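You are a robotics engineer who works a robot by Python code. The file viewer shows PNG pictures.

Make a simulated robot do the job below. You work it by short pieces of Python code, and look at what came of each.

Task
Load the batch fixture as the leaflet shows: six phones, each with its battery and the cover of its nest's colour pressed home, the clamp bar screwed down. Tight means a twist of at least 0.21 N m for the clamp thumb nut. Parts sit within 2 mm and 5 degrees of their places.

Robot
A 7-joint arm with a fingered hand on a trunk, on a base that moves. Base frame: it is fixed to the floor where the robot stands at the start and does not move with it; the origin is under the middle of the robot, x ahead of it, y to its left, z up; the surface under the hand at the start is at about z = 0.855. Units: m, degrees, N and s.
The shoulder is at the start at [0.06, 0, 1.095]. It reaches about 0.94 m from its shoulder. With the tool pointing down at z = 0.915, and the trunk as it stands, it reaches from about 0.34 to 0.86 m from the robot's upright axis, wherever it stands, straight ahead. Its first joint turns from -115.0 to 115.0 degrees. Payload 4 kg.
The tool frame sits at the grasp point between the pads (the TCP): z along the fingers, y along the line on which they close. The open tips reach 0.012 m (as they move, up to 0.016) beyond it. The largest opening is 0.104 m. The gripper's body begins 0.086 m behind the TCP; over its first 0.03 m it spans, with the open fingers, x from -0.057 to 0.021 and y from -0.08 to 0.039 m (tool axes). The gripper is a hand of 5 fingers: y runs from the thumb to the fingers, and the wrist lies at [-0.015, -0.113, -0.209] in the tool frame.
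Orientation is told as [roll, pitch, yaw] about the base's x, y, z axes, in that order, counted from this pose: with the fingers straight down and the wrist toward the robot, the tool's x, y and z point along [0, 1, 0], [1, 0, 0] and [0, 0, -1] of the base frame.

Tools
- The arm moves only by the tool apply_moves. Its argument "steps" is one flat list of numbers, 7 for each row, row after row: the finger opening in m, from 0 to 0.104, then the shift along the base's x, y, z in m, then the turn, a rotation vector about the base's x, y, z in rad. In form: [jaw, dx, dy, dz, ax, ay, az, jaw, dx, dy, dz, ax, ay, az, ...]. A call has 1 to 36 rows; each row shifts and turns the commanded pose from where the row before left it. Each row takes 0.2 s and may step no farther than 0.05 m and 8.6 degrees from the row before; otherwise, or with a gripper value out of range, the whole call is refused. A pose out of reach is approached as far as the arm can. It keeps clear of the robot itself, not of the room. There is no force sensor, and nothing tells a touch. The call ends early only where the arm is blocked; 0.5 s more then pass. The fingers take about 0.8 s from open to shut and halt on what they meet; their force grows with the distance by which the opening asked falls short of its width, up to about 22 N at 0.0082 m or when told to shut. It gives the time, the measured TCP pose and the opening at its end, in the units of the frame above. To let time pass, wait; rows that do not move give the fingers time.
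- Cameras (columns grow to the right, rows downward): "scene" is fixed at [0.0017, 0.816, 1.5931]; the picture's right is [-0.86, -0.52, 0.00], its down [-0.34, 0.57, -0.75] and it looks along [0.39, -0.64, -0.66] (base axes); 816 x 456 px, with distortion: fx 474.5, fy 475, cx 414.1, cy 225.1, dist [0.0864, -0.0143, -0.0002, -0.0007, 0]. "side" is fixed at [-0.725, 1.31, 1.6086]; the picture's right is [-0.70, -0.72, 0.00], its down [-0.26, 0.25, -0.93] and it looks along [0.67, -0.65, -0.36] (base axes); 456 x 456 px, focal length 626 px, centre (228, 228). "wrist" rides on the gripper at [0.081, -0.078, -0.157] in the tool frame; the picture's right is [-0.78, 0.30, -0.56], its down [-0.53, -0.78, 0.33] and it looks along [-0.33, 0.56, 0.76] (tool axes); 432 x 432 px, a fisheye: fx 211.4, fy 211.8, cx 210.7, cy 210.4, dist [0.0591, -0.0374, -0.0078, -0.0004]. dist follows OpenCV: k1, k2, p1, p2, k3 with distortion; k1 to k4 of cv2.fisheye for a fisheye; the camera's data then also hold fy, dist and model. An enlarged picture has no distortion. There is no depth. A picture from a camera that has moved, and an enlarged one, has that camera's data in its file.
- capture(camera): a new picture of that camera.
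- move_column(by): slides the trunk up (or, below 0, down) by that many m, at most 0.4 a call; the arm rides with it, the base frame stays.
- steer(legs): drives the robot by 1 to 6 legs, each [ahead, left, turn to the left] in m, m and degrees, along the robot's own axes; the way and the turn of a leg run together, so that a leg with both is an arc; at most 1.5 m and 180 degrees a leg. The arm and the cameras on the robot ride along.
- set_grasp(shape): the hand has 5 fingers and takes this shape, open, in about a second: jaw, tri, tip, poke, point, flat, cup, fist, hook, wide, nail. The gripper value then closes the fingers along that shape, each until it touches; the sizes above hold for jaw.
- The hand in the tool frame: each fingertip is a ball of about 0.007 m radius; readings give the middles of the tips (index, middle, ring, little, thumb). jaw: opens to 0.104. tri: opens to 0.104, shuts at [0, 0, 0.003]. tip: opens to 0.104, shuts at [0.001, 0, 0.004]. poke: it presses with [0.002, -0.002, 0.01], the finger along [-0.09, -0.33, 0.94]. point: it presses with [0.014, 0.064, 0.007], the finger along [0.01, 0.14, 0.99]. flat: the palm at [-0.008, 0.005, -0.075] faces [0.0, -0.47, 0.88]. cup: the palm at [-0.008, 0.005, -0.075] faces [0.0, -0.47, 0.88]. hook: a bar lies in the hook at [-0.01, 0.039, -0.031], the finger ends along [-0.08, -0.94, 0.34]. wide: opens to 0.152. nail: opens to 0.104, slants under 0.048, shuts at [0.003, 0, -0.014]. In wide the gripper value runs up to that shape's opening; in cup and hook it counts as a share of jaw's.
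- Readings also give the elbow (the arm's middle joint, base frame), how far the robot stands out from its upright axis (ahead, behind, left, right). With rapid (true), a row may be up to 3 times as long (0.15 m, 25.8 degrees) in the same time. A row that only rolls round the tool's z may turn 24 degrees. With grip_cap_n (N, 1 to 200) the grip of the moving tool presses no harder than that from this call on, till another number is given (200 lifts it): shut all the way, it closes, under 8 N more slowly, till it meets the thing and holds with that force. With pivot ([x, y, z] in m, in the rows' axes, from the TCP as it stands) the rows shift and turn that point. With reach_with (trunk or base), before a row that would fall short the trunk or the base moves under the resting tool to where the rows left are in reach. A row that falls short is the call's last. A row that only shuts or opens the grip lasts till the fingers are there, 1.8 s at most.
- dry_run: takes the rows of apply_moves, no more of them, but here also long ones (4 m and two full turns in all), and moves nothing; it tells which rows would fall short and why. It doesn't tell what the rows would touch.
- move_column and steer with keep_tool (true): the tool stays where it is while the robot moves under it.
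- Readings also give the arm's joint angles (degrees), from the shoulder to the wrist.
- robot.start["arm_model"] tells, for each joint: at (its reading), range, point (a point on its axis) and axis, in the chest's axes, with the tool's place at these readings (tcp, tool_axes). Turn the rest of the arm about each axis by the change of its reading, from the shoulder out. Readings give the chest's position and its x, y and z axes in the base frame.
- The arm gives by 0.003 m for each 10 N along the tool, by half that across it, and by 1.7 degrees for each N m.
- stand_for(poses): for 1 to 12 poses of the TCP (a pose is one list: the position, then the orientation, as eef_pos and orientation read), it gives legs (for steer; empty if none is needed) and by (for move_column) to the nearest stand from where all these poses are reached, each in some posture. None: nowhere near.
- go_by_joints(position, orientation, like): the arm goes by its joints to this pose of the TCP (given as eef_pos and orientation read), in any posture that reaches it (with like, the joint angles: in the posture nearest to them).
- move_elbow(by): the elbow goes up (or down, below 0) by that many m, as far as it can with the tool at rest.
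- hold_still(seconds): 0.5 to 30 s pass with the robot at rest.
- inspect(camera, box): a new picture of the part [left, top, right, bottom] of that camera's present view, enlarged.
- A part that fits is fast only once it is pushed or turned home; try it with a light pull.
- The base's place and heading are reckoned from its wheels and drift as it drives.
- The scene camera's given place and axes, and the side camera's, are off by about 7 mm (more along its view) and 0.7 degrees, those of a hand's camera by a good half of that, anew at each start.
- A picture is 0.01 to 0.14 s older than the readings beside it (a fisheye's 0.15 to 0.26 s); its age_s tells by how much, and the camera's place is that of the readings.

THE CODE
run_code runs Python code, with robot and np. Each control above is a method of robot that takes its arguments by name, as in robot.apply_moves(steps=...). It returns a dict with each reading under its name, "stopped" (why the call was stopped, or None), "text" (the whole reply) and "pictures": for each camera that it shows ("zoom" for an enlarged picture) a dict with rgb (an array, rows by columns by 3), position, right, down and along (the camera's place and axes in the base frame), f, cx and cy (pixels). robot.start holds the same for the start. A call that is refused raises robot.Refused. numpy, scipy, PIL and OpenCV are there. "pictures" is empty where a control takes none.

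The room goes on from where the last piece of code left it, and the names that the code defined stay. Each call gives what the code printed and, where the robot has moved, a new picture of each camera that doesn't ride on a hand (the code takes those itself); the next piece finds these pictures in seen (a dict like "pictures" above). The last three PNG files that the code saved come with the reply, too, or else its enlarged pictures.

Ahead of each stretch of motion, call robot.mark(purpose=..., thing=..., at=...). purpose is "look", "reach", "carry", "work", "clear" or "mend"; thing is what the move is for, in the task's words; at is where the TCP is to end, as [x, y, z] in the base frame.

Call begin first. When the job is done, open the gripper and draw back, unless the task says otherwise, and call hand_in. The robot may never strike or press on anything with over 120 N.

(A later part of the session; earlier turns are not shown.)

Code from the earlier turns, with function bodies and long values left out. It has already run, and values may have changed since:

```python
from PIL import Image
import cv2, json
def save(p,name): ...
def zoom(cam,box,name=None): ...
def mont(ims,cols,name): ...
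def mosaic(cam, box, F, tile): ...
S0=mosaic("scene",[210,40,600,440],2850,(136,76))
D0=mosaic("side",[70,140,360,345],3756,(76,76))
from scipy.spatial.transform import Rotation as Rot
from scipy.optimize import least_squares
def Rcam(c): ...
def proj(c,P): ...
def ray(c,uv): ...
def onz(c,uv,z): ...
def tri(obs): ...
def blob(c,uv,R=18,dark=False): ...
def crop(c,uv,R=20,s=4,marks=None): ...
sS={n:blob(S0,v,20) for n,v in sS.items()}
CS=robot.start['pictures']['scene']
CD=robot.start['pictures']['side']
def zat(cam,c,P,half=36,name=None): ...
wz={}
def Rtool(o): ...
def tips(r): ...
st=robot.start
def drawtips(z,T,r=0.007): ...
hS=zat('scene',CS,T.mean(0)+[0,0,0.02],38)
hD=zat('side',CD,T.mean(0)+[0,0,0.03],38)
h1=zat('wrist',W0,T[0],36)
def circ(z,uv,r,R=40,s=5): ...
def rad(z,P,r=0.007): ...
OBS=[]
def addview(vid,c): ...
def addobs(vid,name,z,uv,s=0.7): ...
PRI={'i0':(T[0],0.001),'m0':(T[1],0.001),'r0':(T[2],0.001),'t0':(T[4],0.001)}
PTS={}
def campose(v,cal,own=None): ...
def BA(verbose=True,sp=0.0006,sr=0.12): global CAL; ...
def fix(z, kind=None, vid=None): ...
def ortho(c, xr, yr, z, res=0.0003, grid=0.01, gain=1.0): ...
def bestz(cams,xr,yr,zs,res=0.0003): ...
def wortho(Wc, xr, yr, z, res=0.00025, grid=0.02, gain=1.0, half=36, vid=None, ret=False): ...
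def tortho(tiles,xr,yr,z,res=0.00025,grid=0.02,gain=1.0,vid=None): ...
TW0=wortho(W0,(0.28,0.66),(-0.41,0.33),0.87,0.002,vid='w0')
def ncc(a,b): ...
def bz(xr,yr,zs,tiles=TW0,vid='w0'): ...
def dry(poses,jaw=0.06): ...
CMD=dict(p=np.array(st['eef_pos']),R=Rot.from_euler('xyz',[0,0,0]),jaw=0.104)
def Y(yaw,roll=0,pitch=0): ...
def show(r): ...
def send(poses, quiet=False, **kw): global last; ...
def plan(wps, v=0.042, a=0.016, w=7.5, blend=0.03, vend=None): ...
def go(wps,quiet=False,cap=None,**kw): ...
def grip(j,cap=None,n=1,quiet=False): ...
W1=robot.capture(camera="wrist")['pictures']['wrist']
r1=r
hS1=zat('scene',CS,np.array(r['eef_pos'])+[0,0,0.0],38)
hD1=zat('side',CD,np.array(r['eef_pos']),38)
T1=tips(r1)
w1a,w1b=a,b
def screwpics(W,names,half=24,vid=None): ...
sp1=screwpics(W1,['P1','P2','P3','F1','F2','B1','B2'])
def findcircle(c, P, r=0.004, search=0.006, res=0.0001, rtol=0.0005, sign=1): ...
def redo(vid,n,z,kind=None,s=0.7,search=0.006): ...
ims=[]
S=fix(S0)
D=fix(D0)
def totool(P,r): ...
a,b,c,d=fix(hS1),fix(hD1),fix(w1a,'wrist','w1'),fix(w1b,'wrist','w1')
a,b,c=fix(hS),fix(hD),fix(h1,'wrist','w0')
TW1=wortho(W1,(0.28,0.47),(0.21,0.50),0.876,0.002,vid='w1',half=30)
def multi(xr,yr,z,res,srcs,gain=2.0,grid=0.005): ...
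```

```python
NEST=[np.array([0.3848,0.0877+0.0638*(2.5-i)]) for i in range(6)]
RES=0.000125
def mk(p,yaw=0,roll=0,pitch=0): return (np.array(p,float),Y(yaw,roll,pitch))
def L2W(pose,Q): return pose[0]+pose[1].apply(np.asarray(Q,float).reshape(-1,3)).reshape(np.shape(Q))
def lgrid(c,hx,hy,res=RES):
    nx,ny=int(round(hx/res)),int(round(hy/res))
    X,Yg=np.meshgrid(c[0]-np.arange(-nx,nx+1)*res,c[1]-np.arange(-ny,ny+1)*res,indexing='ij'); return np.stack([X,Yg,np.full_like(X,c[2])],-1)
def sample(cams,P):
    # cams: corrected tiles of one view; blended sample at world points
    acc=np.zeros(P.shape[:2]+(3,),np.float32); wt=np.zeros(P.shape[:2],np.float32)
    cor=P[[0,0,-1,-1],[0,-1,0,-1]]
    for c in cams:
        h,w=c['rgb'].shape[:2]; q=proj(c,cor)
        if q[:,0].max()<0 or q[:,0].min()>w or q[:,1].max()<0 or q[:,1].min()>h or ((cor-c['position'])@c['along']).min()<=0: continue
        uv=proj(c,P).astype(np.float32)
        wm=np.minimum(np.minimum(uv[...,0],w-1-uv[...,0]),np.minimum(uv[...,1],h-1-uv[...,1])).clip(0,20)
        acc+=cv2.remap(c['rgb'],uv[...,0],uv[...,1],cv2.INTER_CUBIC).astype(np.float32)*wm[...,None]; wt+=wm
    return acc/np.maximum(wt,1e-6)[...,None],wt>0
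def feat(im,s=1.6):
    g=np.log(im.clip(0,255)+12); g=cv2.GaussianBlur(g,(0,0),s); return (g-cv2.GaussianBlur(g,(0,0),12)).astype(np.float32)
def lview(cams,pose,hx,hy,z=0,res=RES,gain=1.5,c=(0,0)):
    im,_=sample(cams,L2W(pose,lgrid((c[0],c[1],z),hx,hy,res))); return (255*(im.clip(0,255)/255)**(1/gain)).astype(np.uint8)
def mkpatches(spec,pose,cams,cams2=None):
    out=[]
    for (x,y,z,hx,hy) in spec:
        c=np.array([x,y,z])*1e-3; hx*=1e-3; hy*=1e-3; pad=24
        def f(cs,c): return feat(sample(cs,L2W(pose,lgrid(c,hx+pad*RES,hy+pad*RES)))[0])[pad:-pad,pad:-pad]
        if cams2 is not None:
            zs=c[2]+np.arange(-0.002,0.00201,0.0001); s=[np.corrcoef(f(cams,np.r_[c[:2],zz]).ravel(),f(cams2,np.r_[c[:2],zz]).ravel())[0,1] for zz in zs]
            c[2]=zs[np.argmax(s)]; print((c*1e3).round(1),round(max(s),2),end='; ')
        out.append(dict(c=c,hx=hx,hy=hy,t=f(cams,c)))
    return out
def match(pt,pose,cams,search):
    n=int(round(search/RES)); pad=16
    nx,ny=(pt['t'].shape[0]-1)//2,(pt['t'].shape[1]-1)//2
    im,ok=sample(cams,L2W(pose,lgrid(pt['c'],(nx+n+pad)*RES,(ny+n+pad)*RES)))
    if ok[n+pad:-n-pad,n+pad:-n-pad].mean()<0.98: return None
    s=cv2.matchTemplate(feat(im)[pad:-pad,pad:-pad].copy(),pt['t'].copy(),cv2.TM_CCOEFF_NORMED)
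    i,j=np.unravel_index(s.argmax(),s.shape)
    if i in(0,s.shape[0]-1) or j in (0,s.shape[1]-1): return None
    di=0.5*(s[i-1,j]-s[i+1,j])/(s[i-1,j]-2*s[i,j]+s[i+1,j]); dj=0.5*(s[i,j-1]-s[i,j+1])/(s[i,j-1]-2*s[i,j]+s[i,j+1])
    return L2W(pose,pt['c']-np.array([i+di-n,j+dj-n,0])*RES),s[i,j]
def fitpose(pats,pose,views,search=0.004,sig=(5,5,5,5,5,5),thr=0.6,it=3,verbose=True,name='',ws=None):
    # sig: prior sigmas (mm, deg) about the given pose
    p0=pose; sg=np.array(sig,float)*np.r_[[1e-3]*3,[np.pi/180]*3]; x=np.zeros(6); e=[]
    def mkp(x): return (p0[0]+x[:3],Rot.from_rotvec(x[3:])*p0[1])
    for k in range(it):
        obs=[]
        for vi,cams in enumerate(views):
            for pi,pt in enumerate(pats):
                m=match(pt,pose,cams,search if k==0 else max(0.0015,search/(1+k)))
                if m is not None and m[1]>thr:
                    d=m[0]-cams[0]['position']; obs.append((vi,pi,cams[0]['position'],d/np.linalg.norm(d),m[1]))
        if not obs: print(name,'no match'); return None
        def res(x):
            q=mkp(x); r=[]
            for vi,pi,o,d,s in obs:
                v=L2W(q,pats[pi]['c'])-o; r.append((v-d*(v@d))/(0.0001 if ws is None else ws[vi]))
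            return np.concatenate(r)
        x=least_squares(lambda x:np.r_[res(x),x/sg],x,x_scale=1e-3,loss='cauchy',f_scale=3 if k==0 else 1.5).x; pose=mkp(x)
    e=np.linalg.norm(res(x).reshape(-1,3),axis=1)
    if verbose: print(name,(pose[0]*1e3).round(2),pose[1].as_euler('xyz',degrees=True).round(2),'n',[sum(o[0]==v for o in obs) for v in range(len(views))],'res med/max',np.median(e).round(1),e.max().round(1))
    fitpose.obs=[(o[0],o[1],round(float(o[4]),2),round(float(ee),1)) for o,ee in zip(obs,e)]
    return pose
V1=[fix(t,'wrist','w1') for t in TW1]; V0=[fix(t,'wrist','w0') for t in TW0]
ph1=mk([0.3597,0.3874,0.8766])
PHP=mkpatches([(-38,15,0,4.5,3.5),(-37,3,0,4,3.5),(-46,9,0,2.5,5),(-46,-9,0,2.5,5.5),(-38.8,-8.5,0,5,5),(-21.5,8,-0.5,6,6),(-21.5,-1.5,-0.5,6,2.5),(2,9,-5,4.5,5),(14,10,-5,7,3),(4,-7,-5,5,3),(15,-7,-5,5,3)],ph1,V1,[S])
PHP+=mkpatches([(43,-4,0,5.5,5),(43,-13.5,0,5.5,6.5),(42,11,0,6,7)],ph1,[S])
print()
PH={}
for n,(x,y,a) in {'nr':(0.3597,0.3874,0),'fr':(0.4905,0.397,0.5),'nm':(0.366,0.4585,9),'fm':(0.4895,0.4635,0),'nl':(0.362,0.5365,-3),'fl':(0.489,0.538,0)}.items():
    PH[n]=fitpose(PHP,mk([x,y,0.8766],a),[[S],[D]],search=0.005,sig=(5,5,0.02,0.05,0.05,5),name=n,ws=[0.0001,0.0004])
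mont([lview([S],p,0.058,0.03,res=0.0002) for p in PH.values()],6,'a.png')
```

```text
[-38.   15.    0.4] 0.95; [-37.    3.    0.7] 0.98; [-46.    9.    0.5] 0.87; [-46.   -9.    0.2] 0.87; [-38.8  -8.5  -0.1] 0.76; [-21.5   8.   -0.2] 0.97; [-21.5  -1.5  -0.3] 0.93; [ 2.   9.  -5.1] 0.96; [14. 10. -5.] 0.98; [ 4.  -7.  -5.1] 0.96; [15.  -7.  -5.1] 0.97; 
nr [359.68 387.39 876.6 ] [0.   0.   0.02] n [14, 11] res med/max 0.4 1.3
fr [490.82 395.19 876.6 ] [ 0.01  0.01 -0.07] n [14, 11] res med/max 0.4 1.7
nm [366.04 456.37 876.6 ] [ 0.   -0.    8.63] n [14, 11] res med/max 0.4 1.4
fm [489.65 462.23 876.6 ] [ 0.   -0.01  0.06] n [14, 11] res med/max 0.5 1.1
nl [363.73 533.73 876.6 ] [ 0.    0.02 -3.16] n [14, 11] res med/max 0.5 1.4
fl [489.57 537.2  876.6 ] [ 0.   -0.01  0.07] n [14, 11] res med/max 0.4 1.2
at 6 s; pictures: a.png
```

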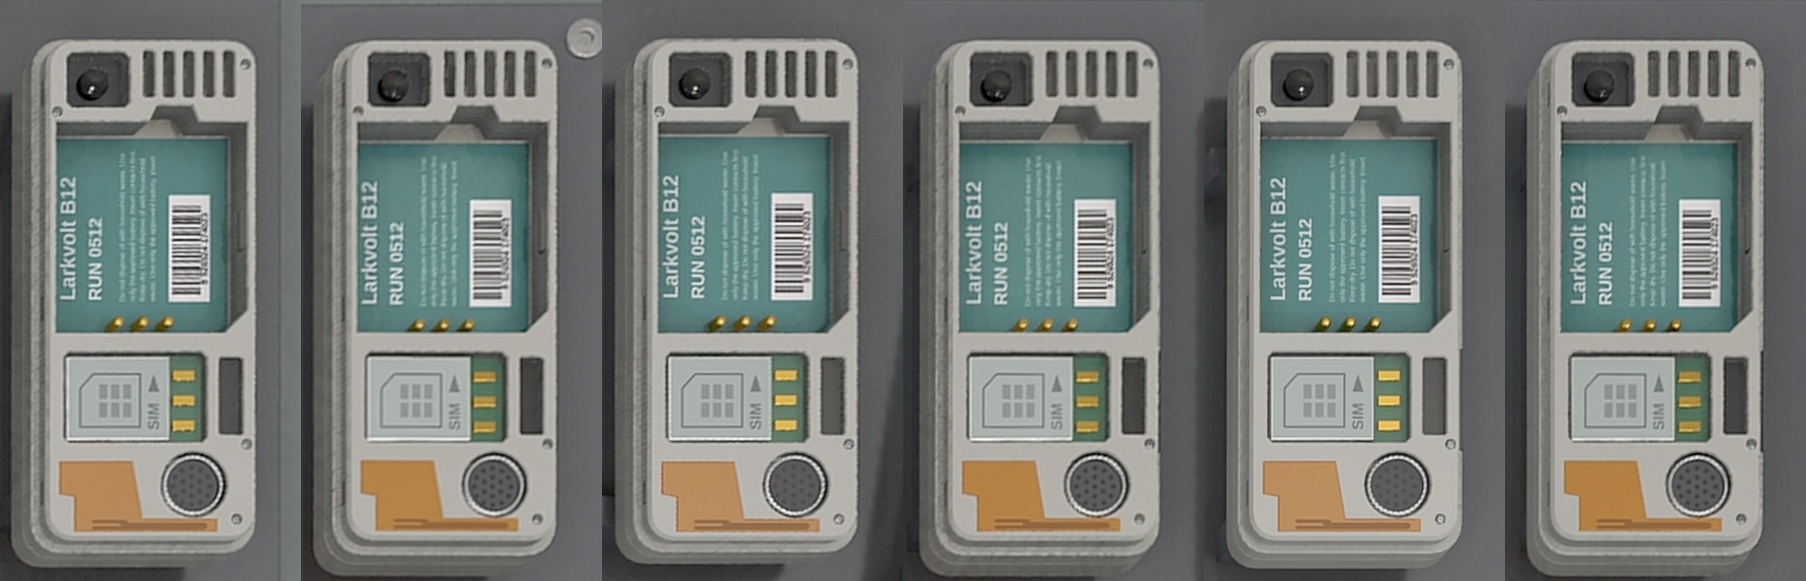

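```python
_plan=plan
def plan(wps,**kw):
    # as before, but the opening changes in whole steps (never by under 3 mm)
    out=_plan(wps,**kw); res=[]; j=CMD['jaw']; goals=[w[2] for w in wps if w[2] is not None]
    for p,R,jj in out:
        near=[g for g in goals if abs(g-jj)<0.0031 and abs(g-j)>=0.003]
        if near: j=min(near,key=lambda g:abs(g-jj))
        elif abs(jj-j)>=0.0035 and all(abs(g-jj)>=0.003 for g in goals): j=jj
        res.append((p,R,j))
    return res
def tiles_for(cam,c,pts,half=None,margin=3):
    # enlarged tiles that cover the given world points
    uv=proj(c,np.asarray(pts)); W,H=c['rgb'].shape[1],c['rgb'].shape[0]
    th=2*(half or (38 if cam!='wrist' else 36)); tw=int(round(th*816/456)) if cam=='scene' else th
    lo=uv.min(0)-margin; hi=uv.max(0)+margin; out=[]
    nx=max(1,int(np.ceil((hi[0]-lo[0]-tw)/(0.85*tw)))+1); ny=max(1,int(np.ceil((hi[1]-lo[1]-th)/(0.85*th)))+1)
    xs=np.linspace(lo[0],hi[0]-tw,nx) if nx>1 else [(lo[0]+hi[0]-tw)/2]; ys=np.linspace(lo[1],hi[1]-th,ny) if ny>1 else [(lo[1]+hi[1]-th)/2]
    for x in xs:
        for y in ys:
            x0=int(np.clip(x,0,W-tw)); y0=int(np.clip(y,0,H-th))
            if len(uv)>8 and not ((uv[:,0]>x0-2)&(uv[:,0]<x0+tw+2)&(uv[:,1]>y0-2)&(uv[:,1]<y0+th+2)).any(): continue
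            out.append(zoom(cam,[x0,y0,x0+tw,y0+th]))
    return out
def area(c,hx,hy,zs=(0,)):
    return np.array([[c[0]+x,c[1]+y,c[2]+z] for x in np.linspace(-hx,hx,9) for y in np.linspace(-hy,hy,7) for z in zs])
def look(pts,cams=('wrist','scene','side')):
    out={}
    for cam in cams:
        if cam=='wrist':
            W=robot.capture(camera='wrist')['pictures']['wrist']; out['W']=W; c=fix(W,'wrist')
        else: c=fix(CS if cam=='scene' else CD)
        t=tiles_for(cam,c,pts); out[cam+'_raw']=t; out[cam]=[fix(z,cam) for z in t]
    return out
def cmdpose(): return (CMD['p'].copy(),CMD['R'])
def rel(a,b):
    # pose b in the frame of pose a
    return (a[1].inv().apply(b[0]-a[0]),a[1].inv()*b[1])
def comp(a,b): return (a[0]+a[1].apply(b[0]),a[1]*b[1])
def inv(a): return (-a[1].inv().apply(a[0]),a[1].inv())
def pr(n,p): print(n,(p[0]*1e3).round(2),p[1].as_euler('xyz',degrees=True).round(2))
def snap(P,name='a.png',half=38,R=None):
    a=zat('scene',fix(CS),P,half); b=zat('side',fix(CD),P,half)
    Image.fromarray(np.hstack([a['rgb'],b['rgb'][:453]])).save(name); return fix(a),fix(b)
r=go([([0.3597,0.3871,0.897],None,0.050),([0.3597,0.3871,0.874],None,None,0.012)],blend=0.008)
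snap(CMD['p']+[0,0,0.01],'a.png',25)
robot.mark(purpose="reach",thing="first phone",at=[0.3597,0.3871,0.874])
r=grip(0.040)
snap(CMD['p']+[0,0,0.01],'b.png',25)
L=look(area(PH['nr'][0],0.052,0.024))
p=fitpose(PHP,PH['nr'],[L['wrist'],L['scene'],L['side']],name='gripped',ws=[0.0002,0.0001,0.0003])
p=fitpose(PHP,PH['nr'],[L['scene'],L['side']],name='fixed only',ws=[0.0001,0.0002])
p=fitpose(PHP,PH['nr'],[L['wrist']],name='wrist only')
```

```text
t 7.2 pos [0.3589, 0.3884, 0.8751] ori [0.0, -0.2, 90.0] w 0.0493 stopped None | cmd [0.3597 0.3871 0.874 ] [ 0.  0. 90.] 0.05
  tips [[0.0079, 0.0321, 0.0038], [-0.009, 0.0312, 0.0038], [-0.025, -0.0073, -0.0551], [-0.0359, -0.008, -0.0615], [0.0002, -0.0332, 0.003]] q [-18.8, 41.4, 27.9, 107.3, 45.1, 15.7, -95.0] chest [0.0012, 0.0015, 1.0951]
t 8.5 pos [0.3585, 0.3888, 0.8746] ori [0.0, -0.1, 90.0] w 0.0407 stopped None | cmd [0.3597 0.3871 0.874 ] [ 0.  0. 90.] 0.04
  tips [[0.0095, 0.027, 0.0039], [-0.0095, 0.0275, 0.0037], [-0.0254, -0.0076, -0.0636], [-0.0356, -0.0077, -0.0692], [-0.0004, -0.028, 0.0029]] q [-19.0, 41.4, 27.8, 107.3, 45.1, 15.7, -94.9] chest [0.0011, 0.0018, 1.095]
gripped [359.04 388.64 877.53] [ 0.15  0.11 -0.31] n [11, 8, 7] res med/max 1.8 4.4
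fixed only [359.48 387.99 876.51] [ 0.21  0.04 -0.34] n [8, 7] res med/max 0.6 1.6
wrist only [360.41 389.87 875.23] [ 0.17 -0.14 -0.44] n [11] res med/max 0.2 0.6
at 8 s; pictures: scene, side, a.png, b.png
```

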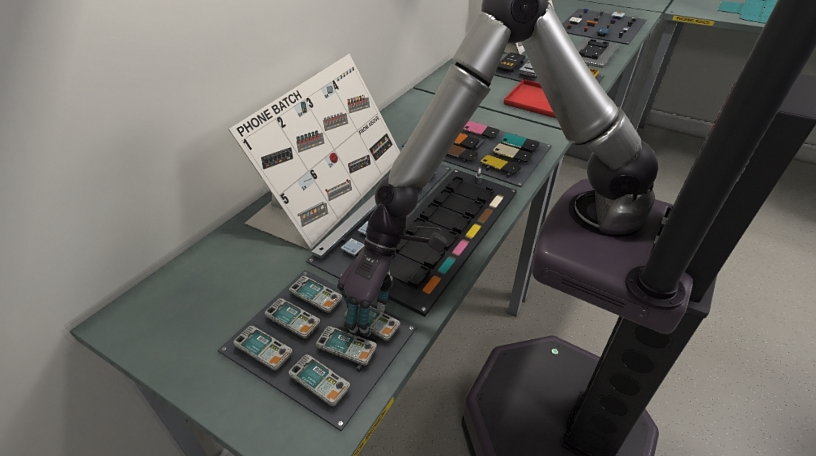

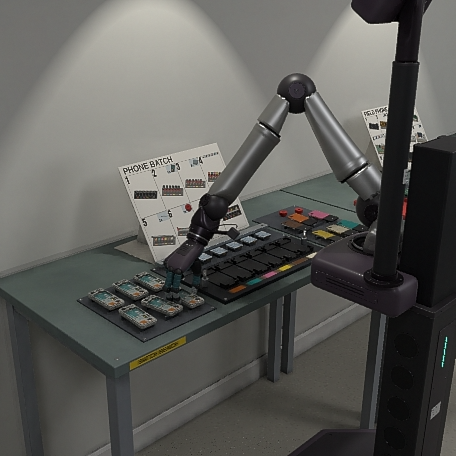

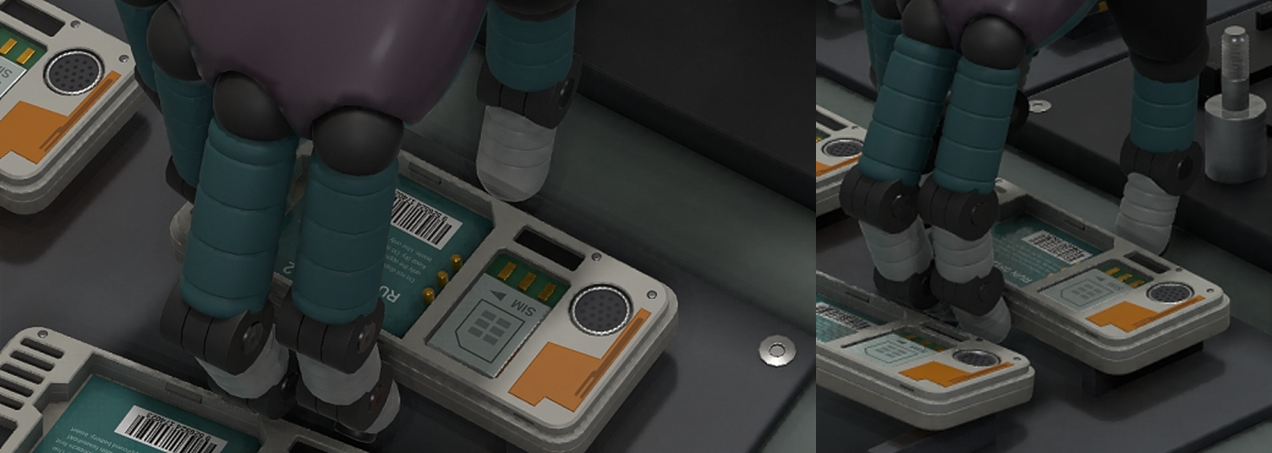

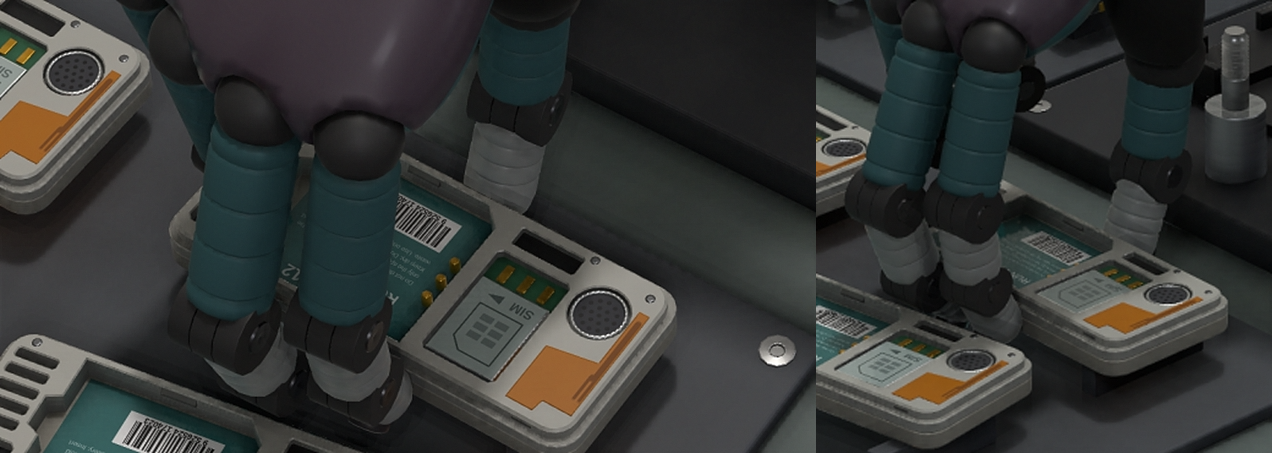

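```python
L2=look(area(PH['nm'][0],0.052,0.03),('scene','side'))
p=fitpose(PHP,PH['nm'],[L2['scene'],L2['side']],name='neighbour',ws=[0.0001,0.0002])
Wf=fix(L['W'],'wrist'); Tt=tips(r)
a=zat('wrist',Wf,Tt[:2].mean(0),30); b=zat('wrist',Wf,Tt[4],30)
mont([cv2.resize(drawtips(fix(a),Tt[:2]),None,fx=2,fy=2),cv2.resize(drawtips(fix(b),Tt[4:],0.008),None,fx=2,fy=2)],2,'a.png')
print(r['text'])
```

```text
neighbour [365.9  457.64 876.69] [ 0.05 -0.02  9.1 ] n [14, 11] res med/max 0.5 1.8
t: 8.5
eef_pos: [0.3585, 0.3888, 0.8746]
orientation: [0.0, -0.1, 90.0]
gripper_width: 0.0407
shape: tri
fingertips: [[0.0095, 0.027, 0.0039], [-0.0095, 0.0275, 0.0037], [-0.0254, -0.0076, -0.0636], [-0.0356, -0.0077, -0.0692], [-0.0004, -0.028, 0.0029]]
joint angles: [-19.0, 41.4, 27.8, 107.3, 45.1, 15.7, -94.9]
elbow: [0.2828, 0.0775, 1.3596]
joints allow a turn about the tool's z of: [360.0, -170.0]
trunk travel left (down, up): [-0.675, 0.315]
robot x, y, heading: [-0.0018, -0.0027, -0.0]
stands out: [0.422, 0.276, 0.452, 0.276]
chest position: [0.0011, 0.0018, 1.095]
chest axes: [[1.0, 0.0001, -0.0012], [-0.0001, 1.0, -0.0015], [0.0012, 0.0015, 1.0]]
at 8 s; pictures: a.png
```

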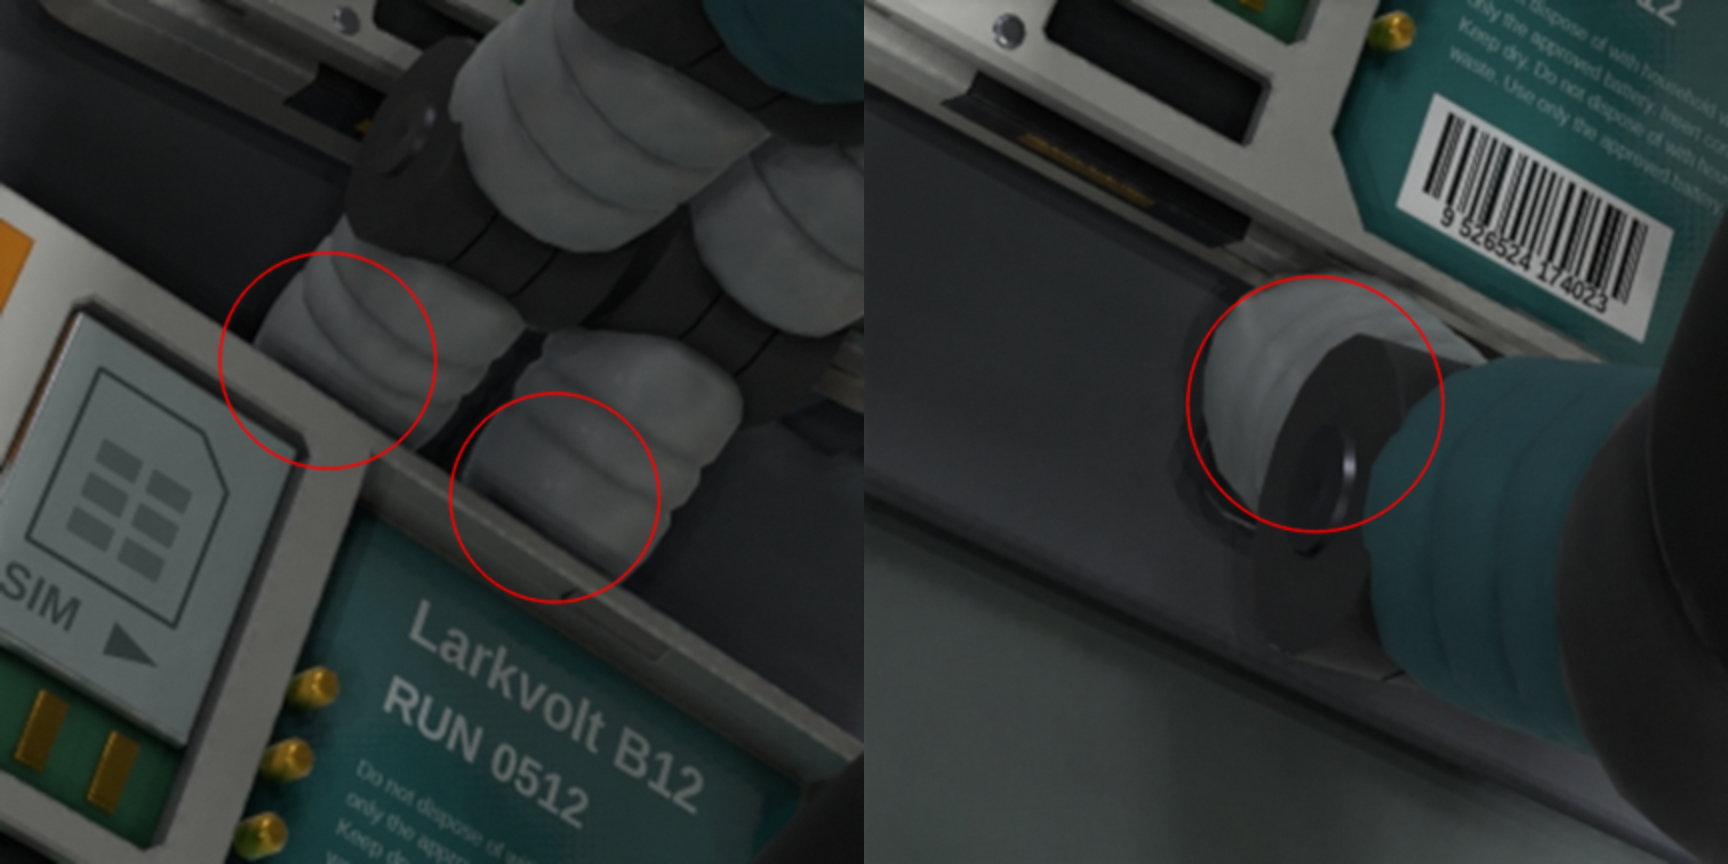

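```python
PH['nm']=p
hs=zat('scene',fix(CS),CMD['p']+[0,0,0.02],25); hd=zat('side',fix(CD),CMD['p']+[0,0,0.02],25)
Image.fromarray(np.hstack([cv2.resize(hs['rgb'][:,150:600],None,fx=2,fy=2,interpolation=cv2.INTER_CUBIC),cv2.resize(hd['rgb'][:453],None,fx=2,fy=2,interpolation=cv2.INTER_CUBIC)])).save('a.png')
wa,wb=a,b
# studs
for nm,y,V in (('left',0.2967,V1),('right',-0.1213,V0)):
    for what,z0,rr in (('top',0.905,0.0033),('spacer',0.8835,0.009)):
        P=np.array([0.385,y,z0]); obs=[]
        best=max(V,key=lambda c:min(*proj(c,P),*(431-proj(c,P))))
        for c in (S,best):
            Q,r_,s_=findcircle(c,P,rr,0.005,rtol=0.0005); obs.append((c,proj(c,Q))); print('  ',(Q*1e3).round(1),round(r_*1e3,2),round(s_,2))
        print(nm,what,tri(obs))
mont([crop(S,proj(S,[0.385,0.2967,0.89]),70,4,[]),crop(D,proj(D,[0.385,0.2967,0.89]),70,4,[]),crop(D,proj(D,[0.385,-0.1213,0.89]),70,4,[])],3,'b.png')
```

```text
[385.9 293.7 905. ] 3.04 0.87
   [386.3 295.1 905. ] 3.03 0.85
left top (array([0.38466882, 0.29546626, 0.90739484]), [array([-0.1, -0.1]), array([-0.2, -0.1])])
   [384.5 295.6 883.5] 9.0 0.82
   [384.5 295.4 883.5] 8.97 0.78
left spacer (array([0.38467517, 0.29541253, 0.88321911]), [array([-0., -0.]), array([-0.1, -0. ])])
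   [ 386.  -122.7  905. ] 2.99 0.55
   [ 384.8 -120.   905. ] 3.11 0.98
right top (array([ 0.38481107, -0.11993889,  0.9070926 ]), [array([0.1, 0. ]), array([ 0. , -0.1])])
   [ 384.3 -119.1  883.5] 8.91 0.55
   [ 384.6 -120.   883.5] 8.67 0.87
right spacer (array([ 0.38464734, -0.12004172,  0.88279434]), [array([0.1, 0. ]), array([ 0. , -0.1])])
at 8 s; pictures: a.png, b.png
```

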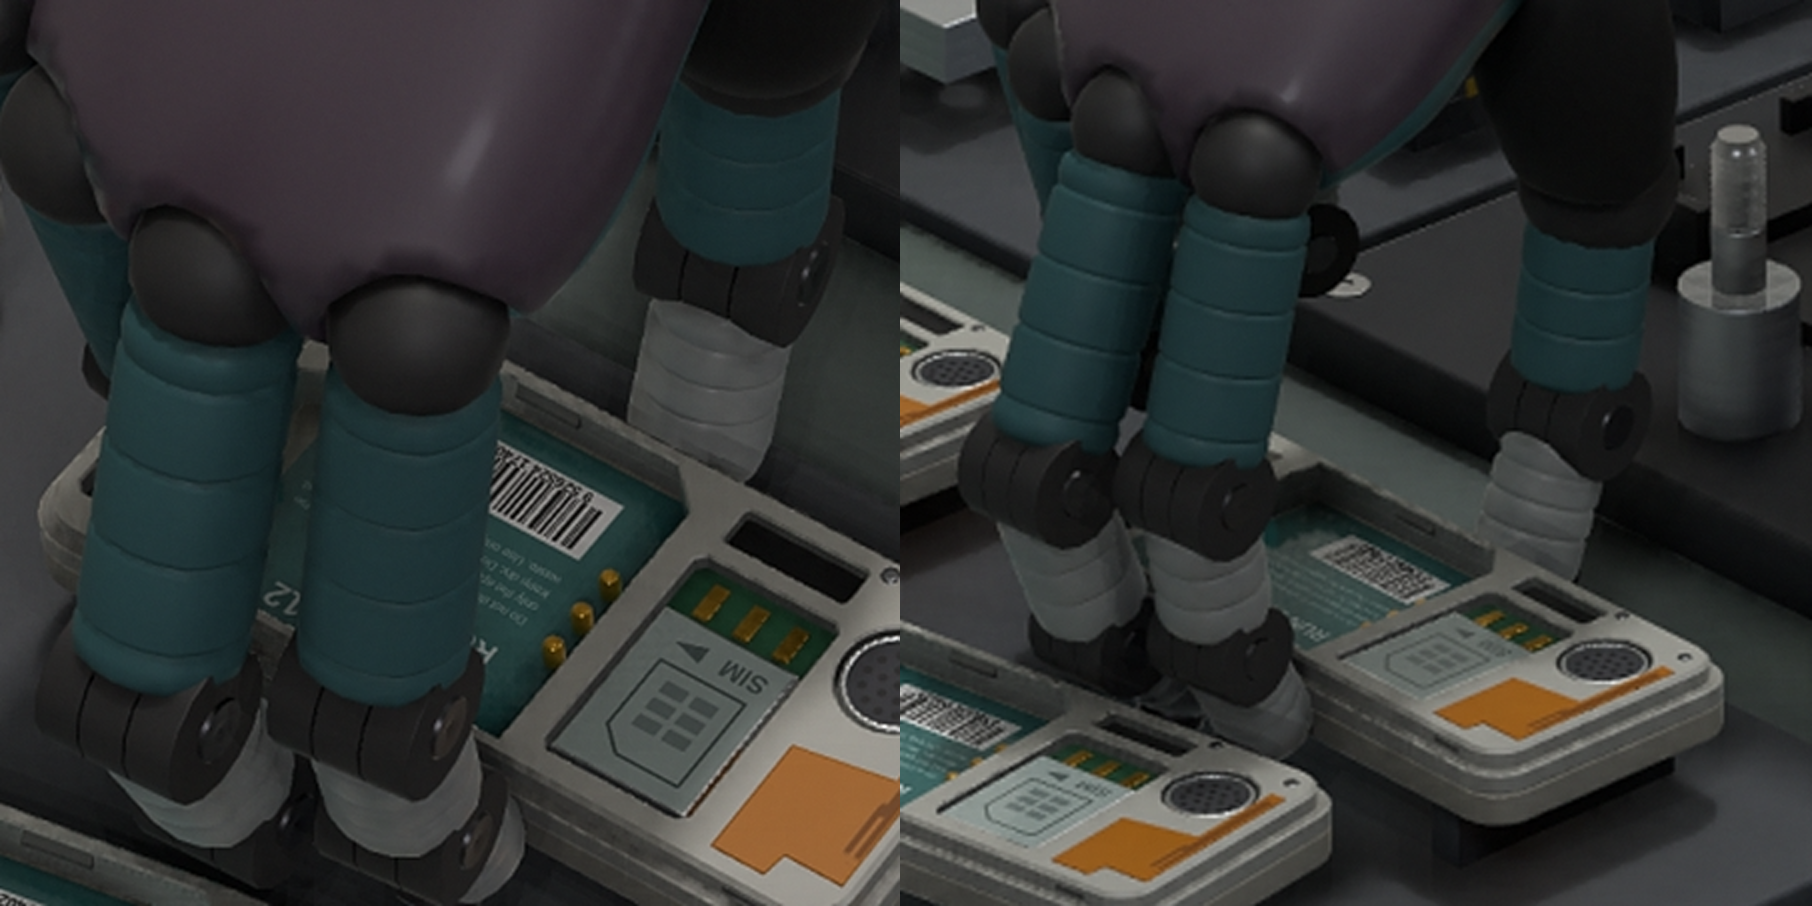

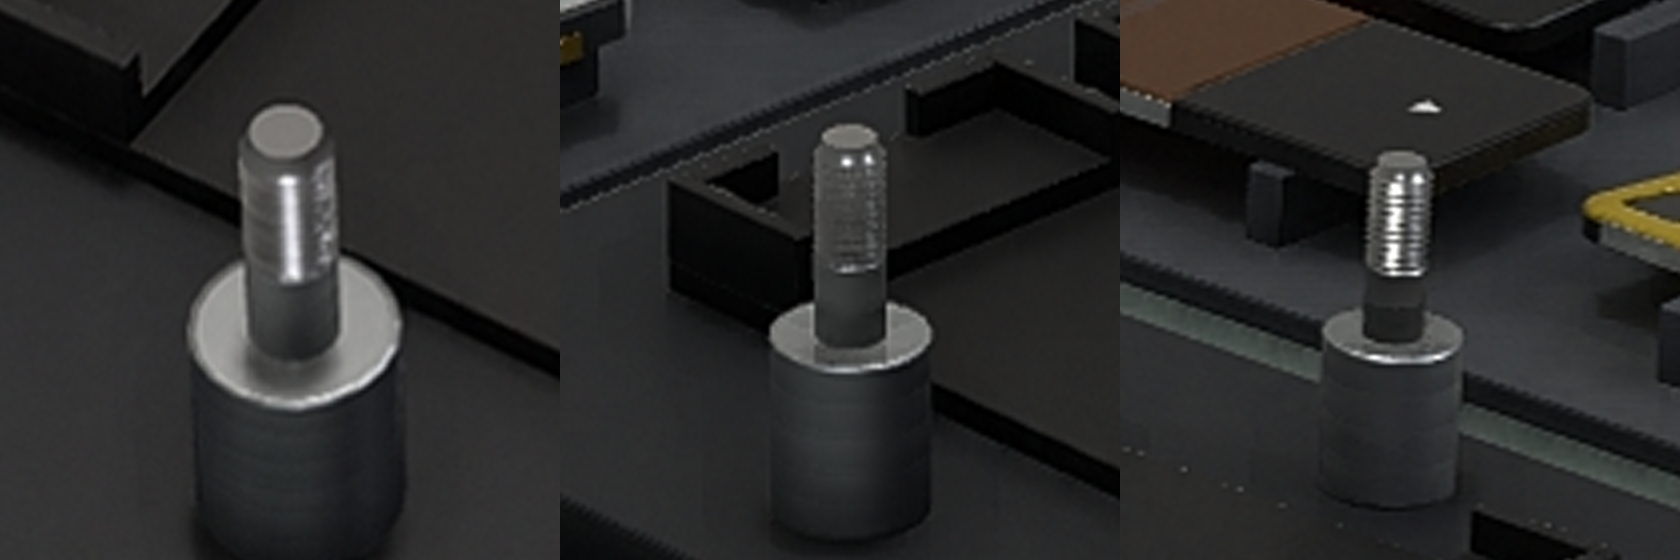

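```python
STUD=[np.array([0.3847,0.2954]),np.array([0.3847,-0.1200])]
A,B=fix(hs),fix(hd); phc=np.array([0.3595,0.3880,0.8766])
def us(x,y): return np.array([150+(x+.5)/2-.5,(y+.5)/2-.5])
def ud(x,y): return np.array([(x-900+.5)/2-.5,(y+.5)/2-.5])
for n,o in {'PIP':[(A,us(449,732)),(B,ud(1243,507))],'DIP':[(A,us(476,842)),(B,ud(1270,662))],'tIP':[(A,us(810,277)),(B,ud(1617,426))],'mPIP':[(A,us(218,730)),(B,ud(1083,492))]}.items():
    P,e=tri(o); print(n,((P-phc)*1e3).round(1),e)
print(B['f']/np.linalg.norm(phc-B['position'])*2/1000,'px/mm side', A['f']/((phc-A['position'])@A['along'])*2/1000)
```

```text
PIP [-20.1  39.7  33.5] [array([ 1.2, -0.6]), array([-0.9,  0.2])]
DIP [-17.6  33.9   7. ] [array([ 2.6, -1.3]), array([-2. ,  0.5])]
tIP [ -9.2 -37.6  14.9] [array([ 0.7, -0.4]), array([-0.6,  0.2])]
mPIP [-0.4 50.9 32.5] [array([ 0.6, -0.3]), array([-0.5,  0.1])]
7.161759598715566 px/mm side 9.657579945018202
at 8 s; pictures: none, as the robot has not moved
```

```python
robot.mark(purpose="carry",thing="first phone to the brown nest",at=[0.3848,-0.008,0.879])
hold=rel(cmdpose(),mk([0.35948,0.38799,0.87651],-0.34,0.21,0.04))
r=go([(CMD['p']+[0,0,0.025],None,None,0.015)])
def measure(pats,guess,hx,hy,cams=('scene','side','wrist'),name='',search=0.004,sig=(5,5,5,5,5,5),thr=0.6):
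    global L
    L=look(area(guess[0],hx,hy),cams); out={}
    fx=[L[c] for c in ('scene','side') if c in L]
    if fx: out['fixed']=fitpose(pats,guess,fx,name=name+' fixed',ws=[0.0001,0.0002],search=search,sig=sig,thr=thr)
    if 'wrist' in L: out['wrist']=fitpose(pats,guess,[L['wrist']],name=name+' wrist',search=search+0.001,sig=sig,thr=thr)
    return out
g=comp(cmdpose(),hold); pr('expect',g)
m=measure(PHP,g,0.052,0.024)
snap(CMD['p'],'a.png',25)
```

```text
t 9.7 pos [0.3584, 0.3886, 0.8981] ori [0.0, -0.1, 90.0] w 0.0405 stopped None | cmd [0.3597 0.3871 0.899 ] [ 0.  0. 90.] 0.04
  tips [[0.0095, 0.027, 0.0039], [-0.0089, 0.0273, 0.003], [-0.025, -0.0043, -0.0636], [-0.0369, -0.0055, -0.0691], [-0.0004, -0.028, 0.0029]] q [-21.7, 36.8, 24.3, 107.4, 46.1, 19.7, -92.9] chest [0.0012, 0.0013, 1.0933]
expect [359.48 387.99 901.51] [ 0.21  0.04 -0.34]
 fixed [359.11 386.08 898.05] [ 3.68  0.08 -0.26] n [8, 7] res med/max 0.6 1.4
 wrist [359.65 386.92 897.44] [ 4.1  -0.47 -0.41] n [11] res med/max 0.2 0.4
at 10 s; pictures: scene, side, a.png
```

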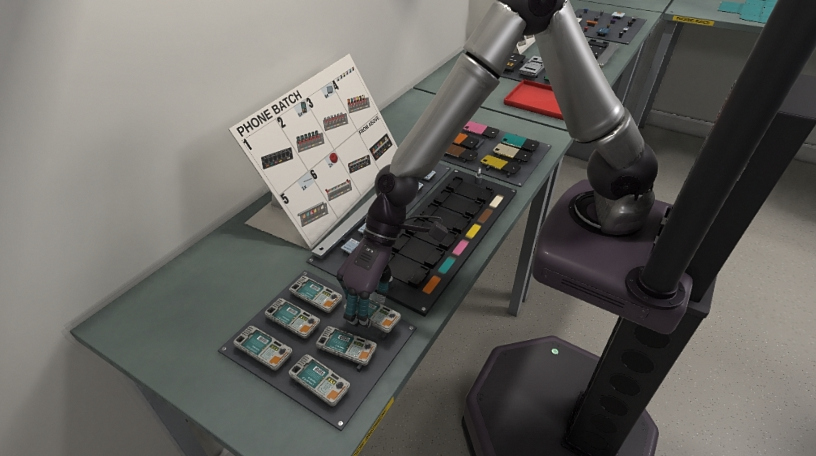

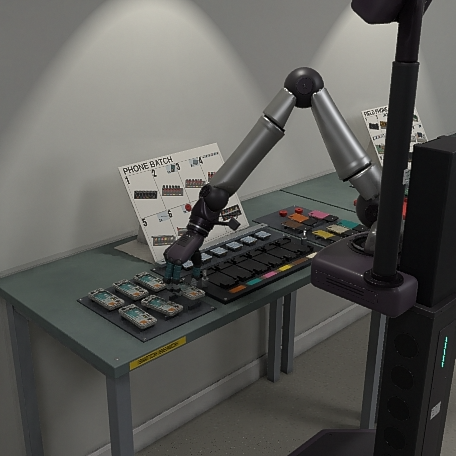

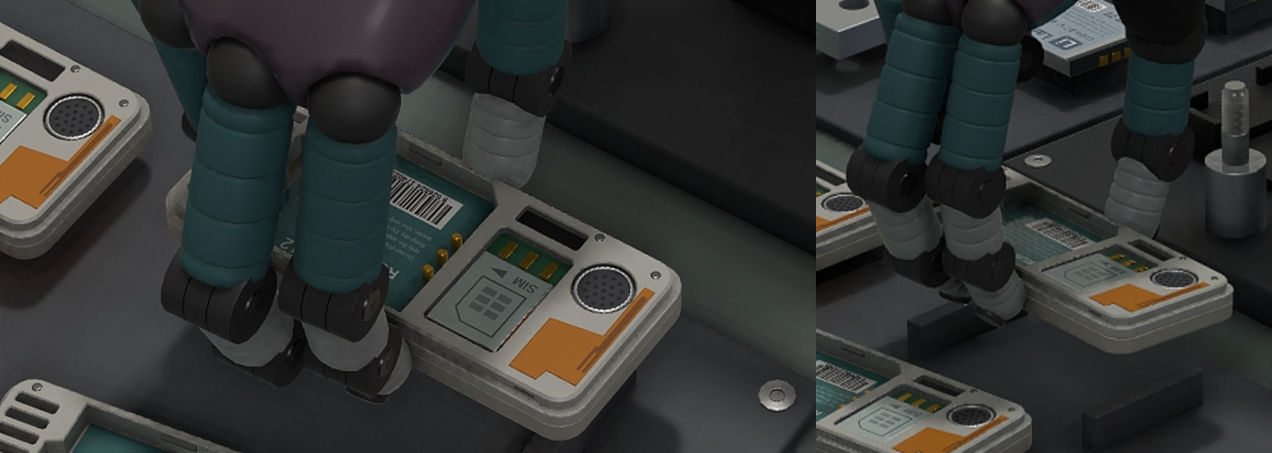

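```python
r=grip(0.033)
m=measure(PHP,m['fixed'],0.052,0.024)
snap(CMD['p'],'a.png',20)
Wf=fix(L['W'],'wrist'); Tt=tips(r)
a=zat('wrist',Wf,Tt[:2].mean(0),30); b=zat('wrist',Wf,Tt[4],30)
mont([cv2.resize(drawtips(fix(a),Tt[:2]),None,fx=2,fy=2),cv2.resize(drawtips(fix(b),Tt[4:],0.008),None,fx=2,fy=2)],2,'b.png')
```

```text
t 10.8 pos [0.3583, 0.3886, 0.8979] ori [0.0, -0.1, 90.0] w 0.0364 stopped None | cmd [0.3597 0.3871 0.899 ] [ 0.  0. 90.] 0.033
  tips [[0.0092, 0.026, 0.0041], [-0.0085, 0.0267, 0.0041], [-0.0247, -0.0044, -0.0658], [-0.0371, -0.0061, -0.0697], [0.0002, -0.0277, 0.0031]] q [-21.7, 36.9, 24.3, 107.4, 46.0, 19.7, -92.8] chest [0.0012, 0.0013, 1.0933]
 fixed [358.77 386.56 897.39] [ 3.05 -0.37 -0.73] n [8, 7] res med/max 0.5 1.0
 wrist [359.48 387.39 896.46] [ 3.17 -0.48 -0.85] n [11] res med/max 0.1 0.4
at 11 s; pictures: scene, side, a.png, b.png
```

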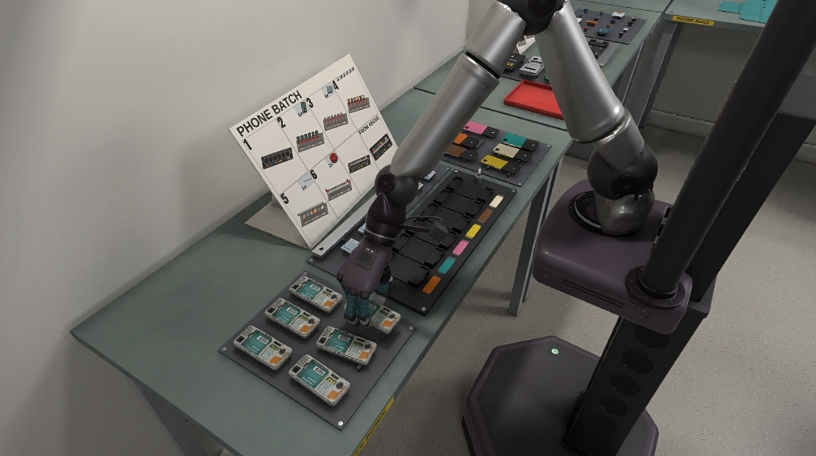

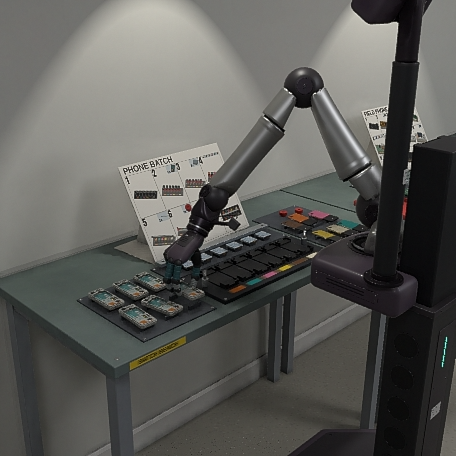

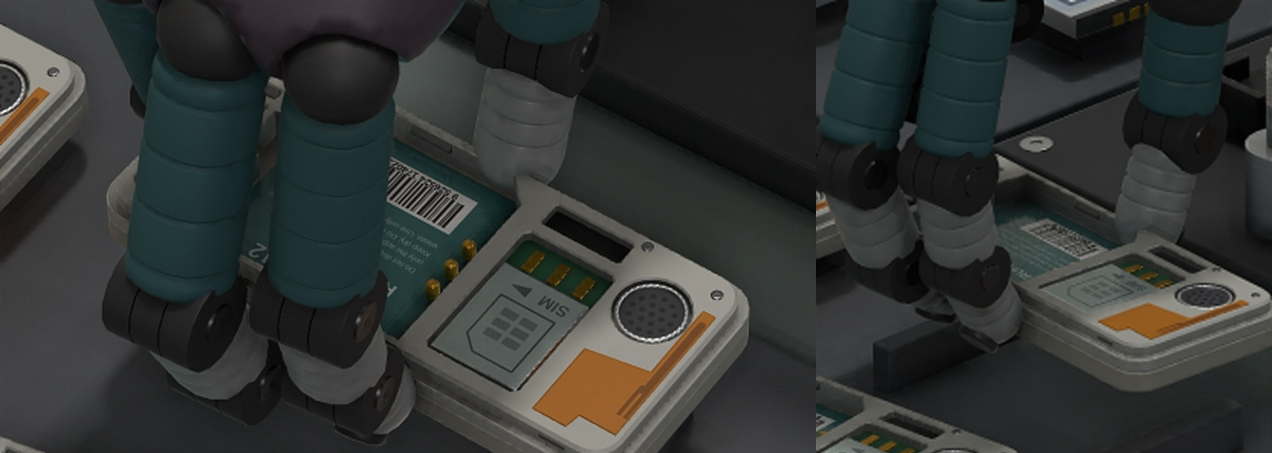

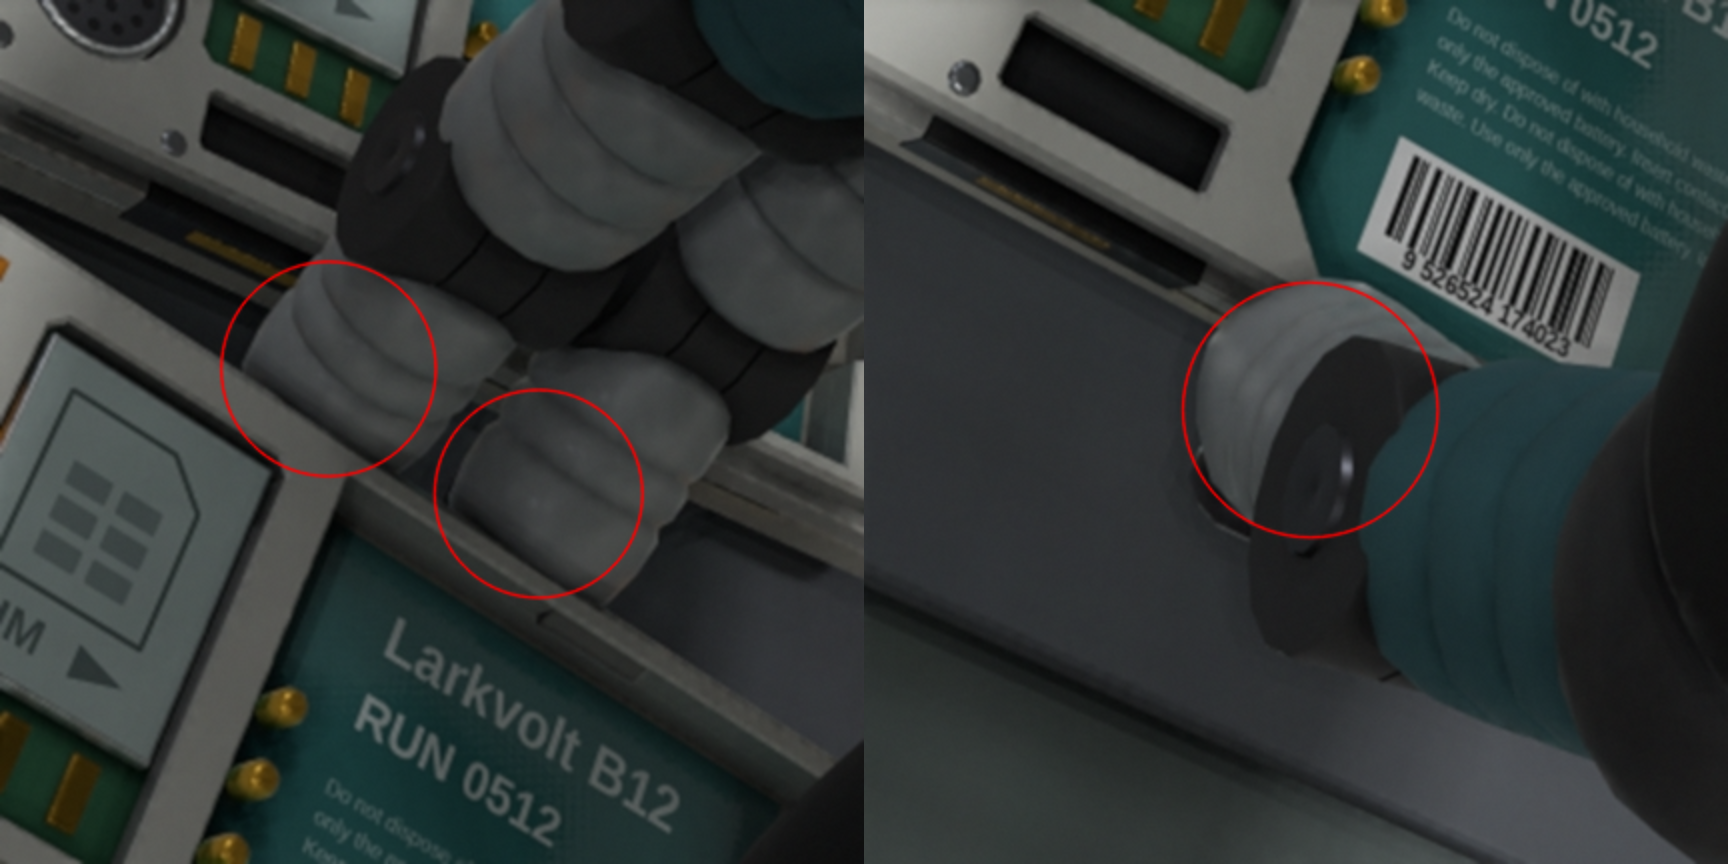

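```python
hold=rel(cmdpose(),m['fixed'])
def handfor(target,hold): return comp(target,inv(hold))
tg=mk([*NEST[4],0.8916]); hp=handfor(tg,hold); pr('hand',hp)
r=go([([0.361,0.385,0.935],None,None),([hp[0][0],hp[0][1]+0.002,0.935],hp[1],None),(hp[0],None,None,0.02)],blend=0.03)
m=measure(PHP,tg,0.052,0.024)
snap(CMD['p'],'a.png',25)
```

```text
hand [385.74  -7.36 893.18] [ 0.41  3.04 90.73]
t 14.7 pos [0.3858, -0.0107, 0.8921] ori [0.6, 3.1, 90.7] w 0.0365 stopped None | cmd [ 0.3857 -0.0074  0.8932] [ 0.41  3.04 90.73] 0.033
  tips [[0.0079, 0.0267, 0.0038], [-0.0085, 0.0267, 0.0041], [-0.0247, -0.0044, -0.0658], [-0.0371, -0.0061, -0.0697], [0.0002, -0.0277, 0.0031]] q [25.7, 29.1, 8.8, 118.0, 36.4, 51.5, -135.9] chest [0.0011, 0.0008, 1.0944]
 fixed [386.3  -10.17 889.6 ] [-3.15  0.26 -0.31] n [6, 6] res med/max 0.7 2.2
 wrist [387.46  -9.35 888.82] [-3.72  0.29 -0.41] n [11] res med/max 0.2 0.5
at 15 s; pictures: scene, side, a.png
```

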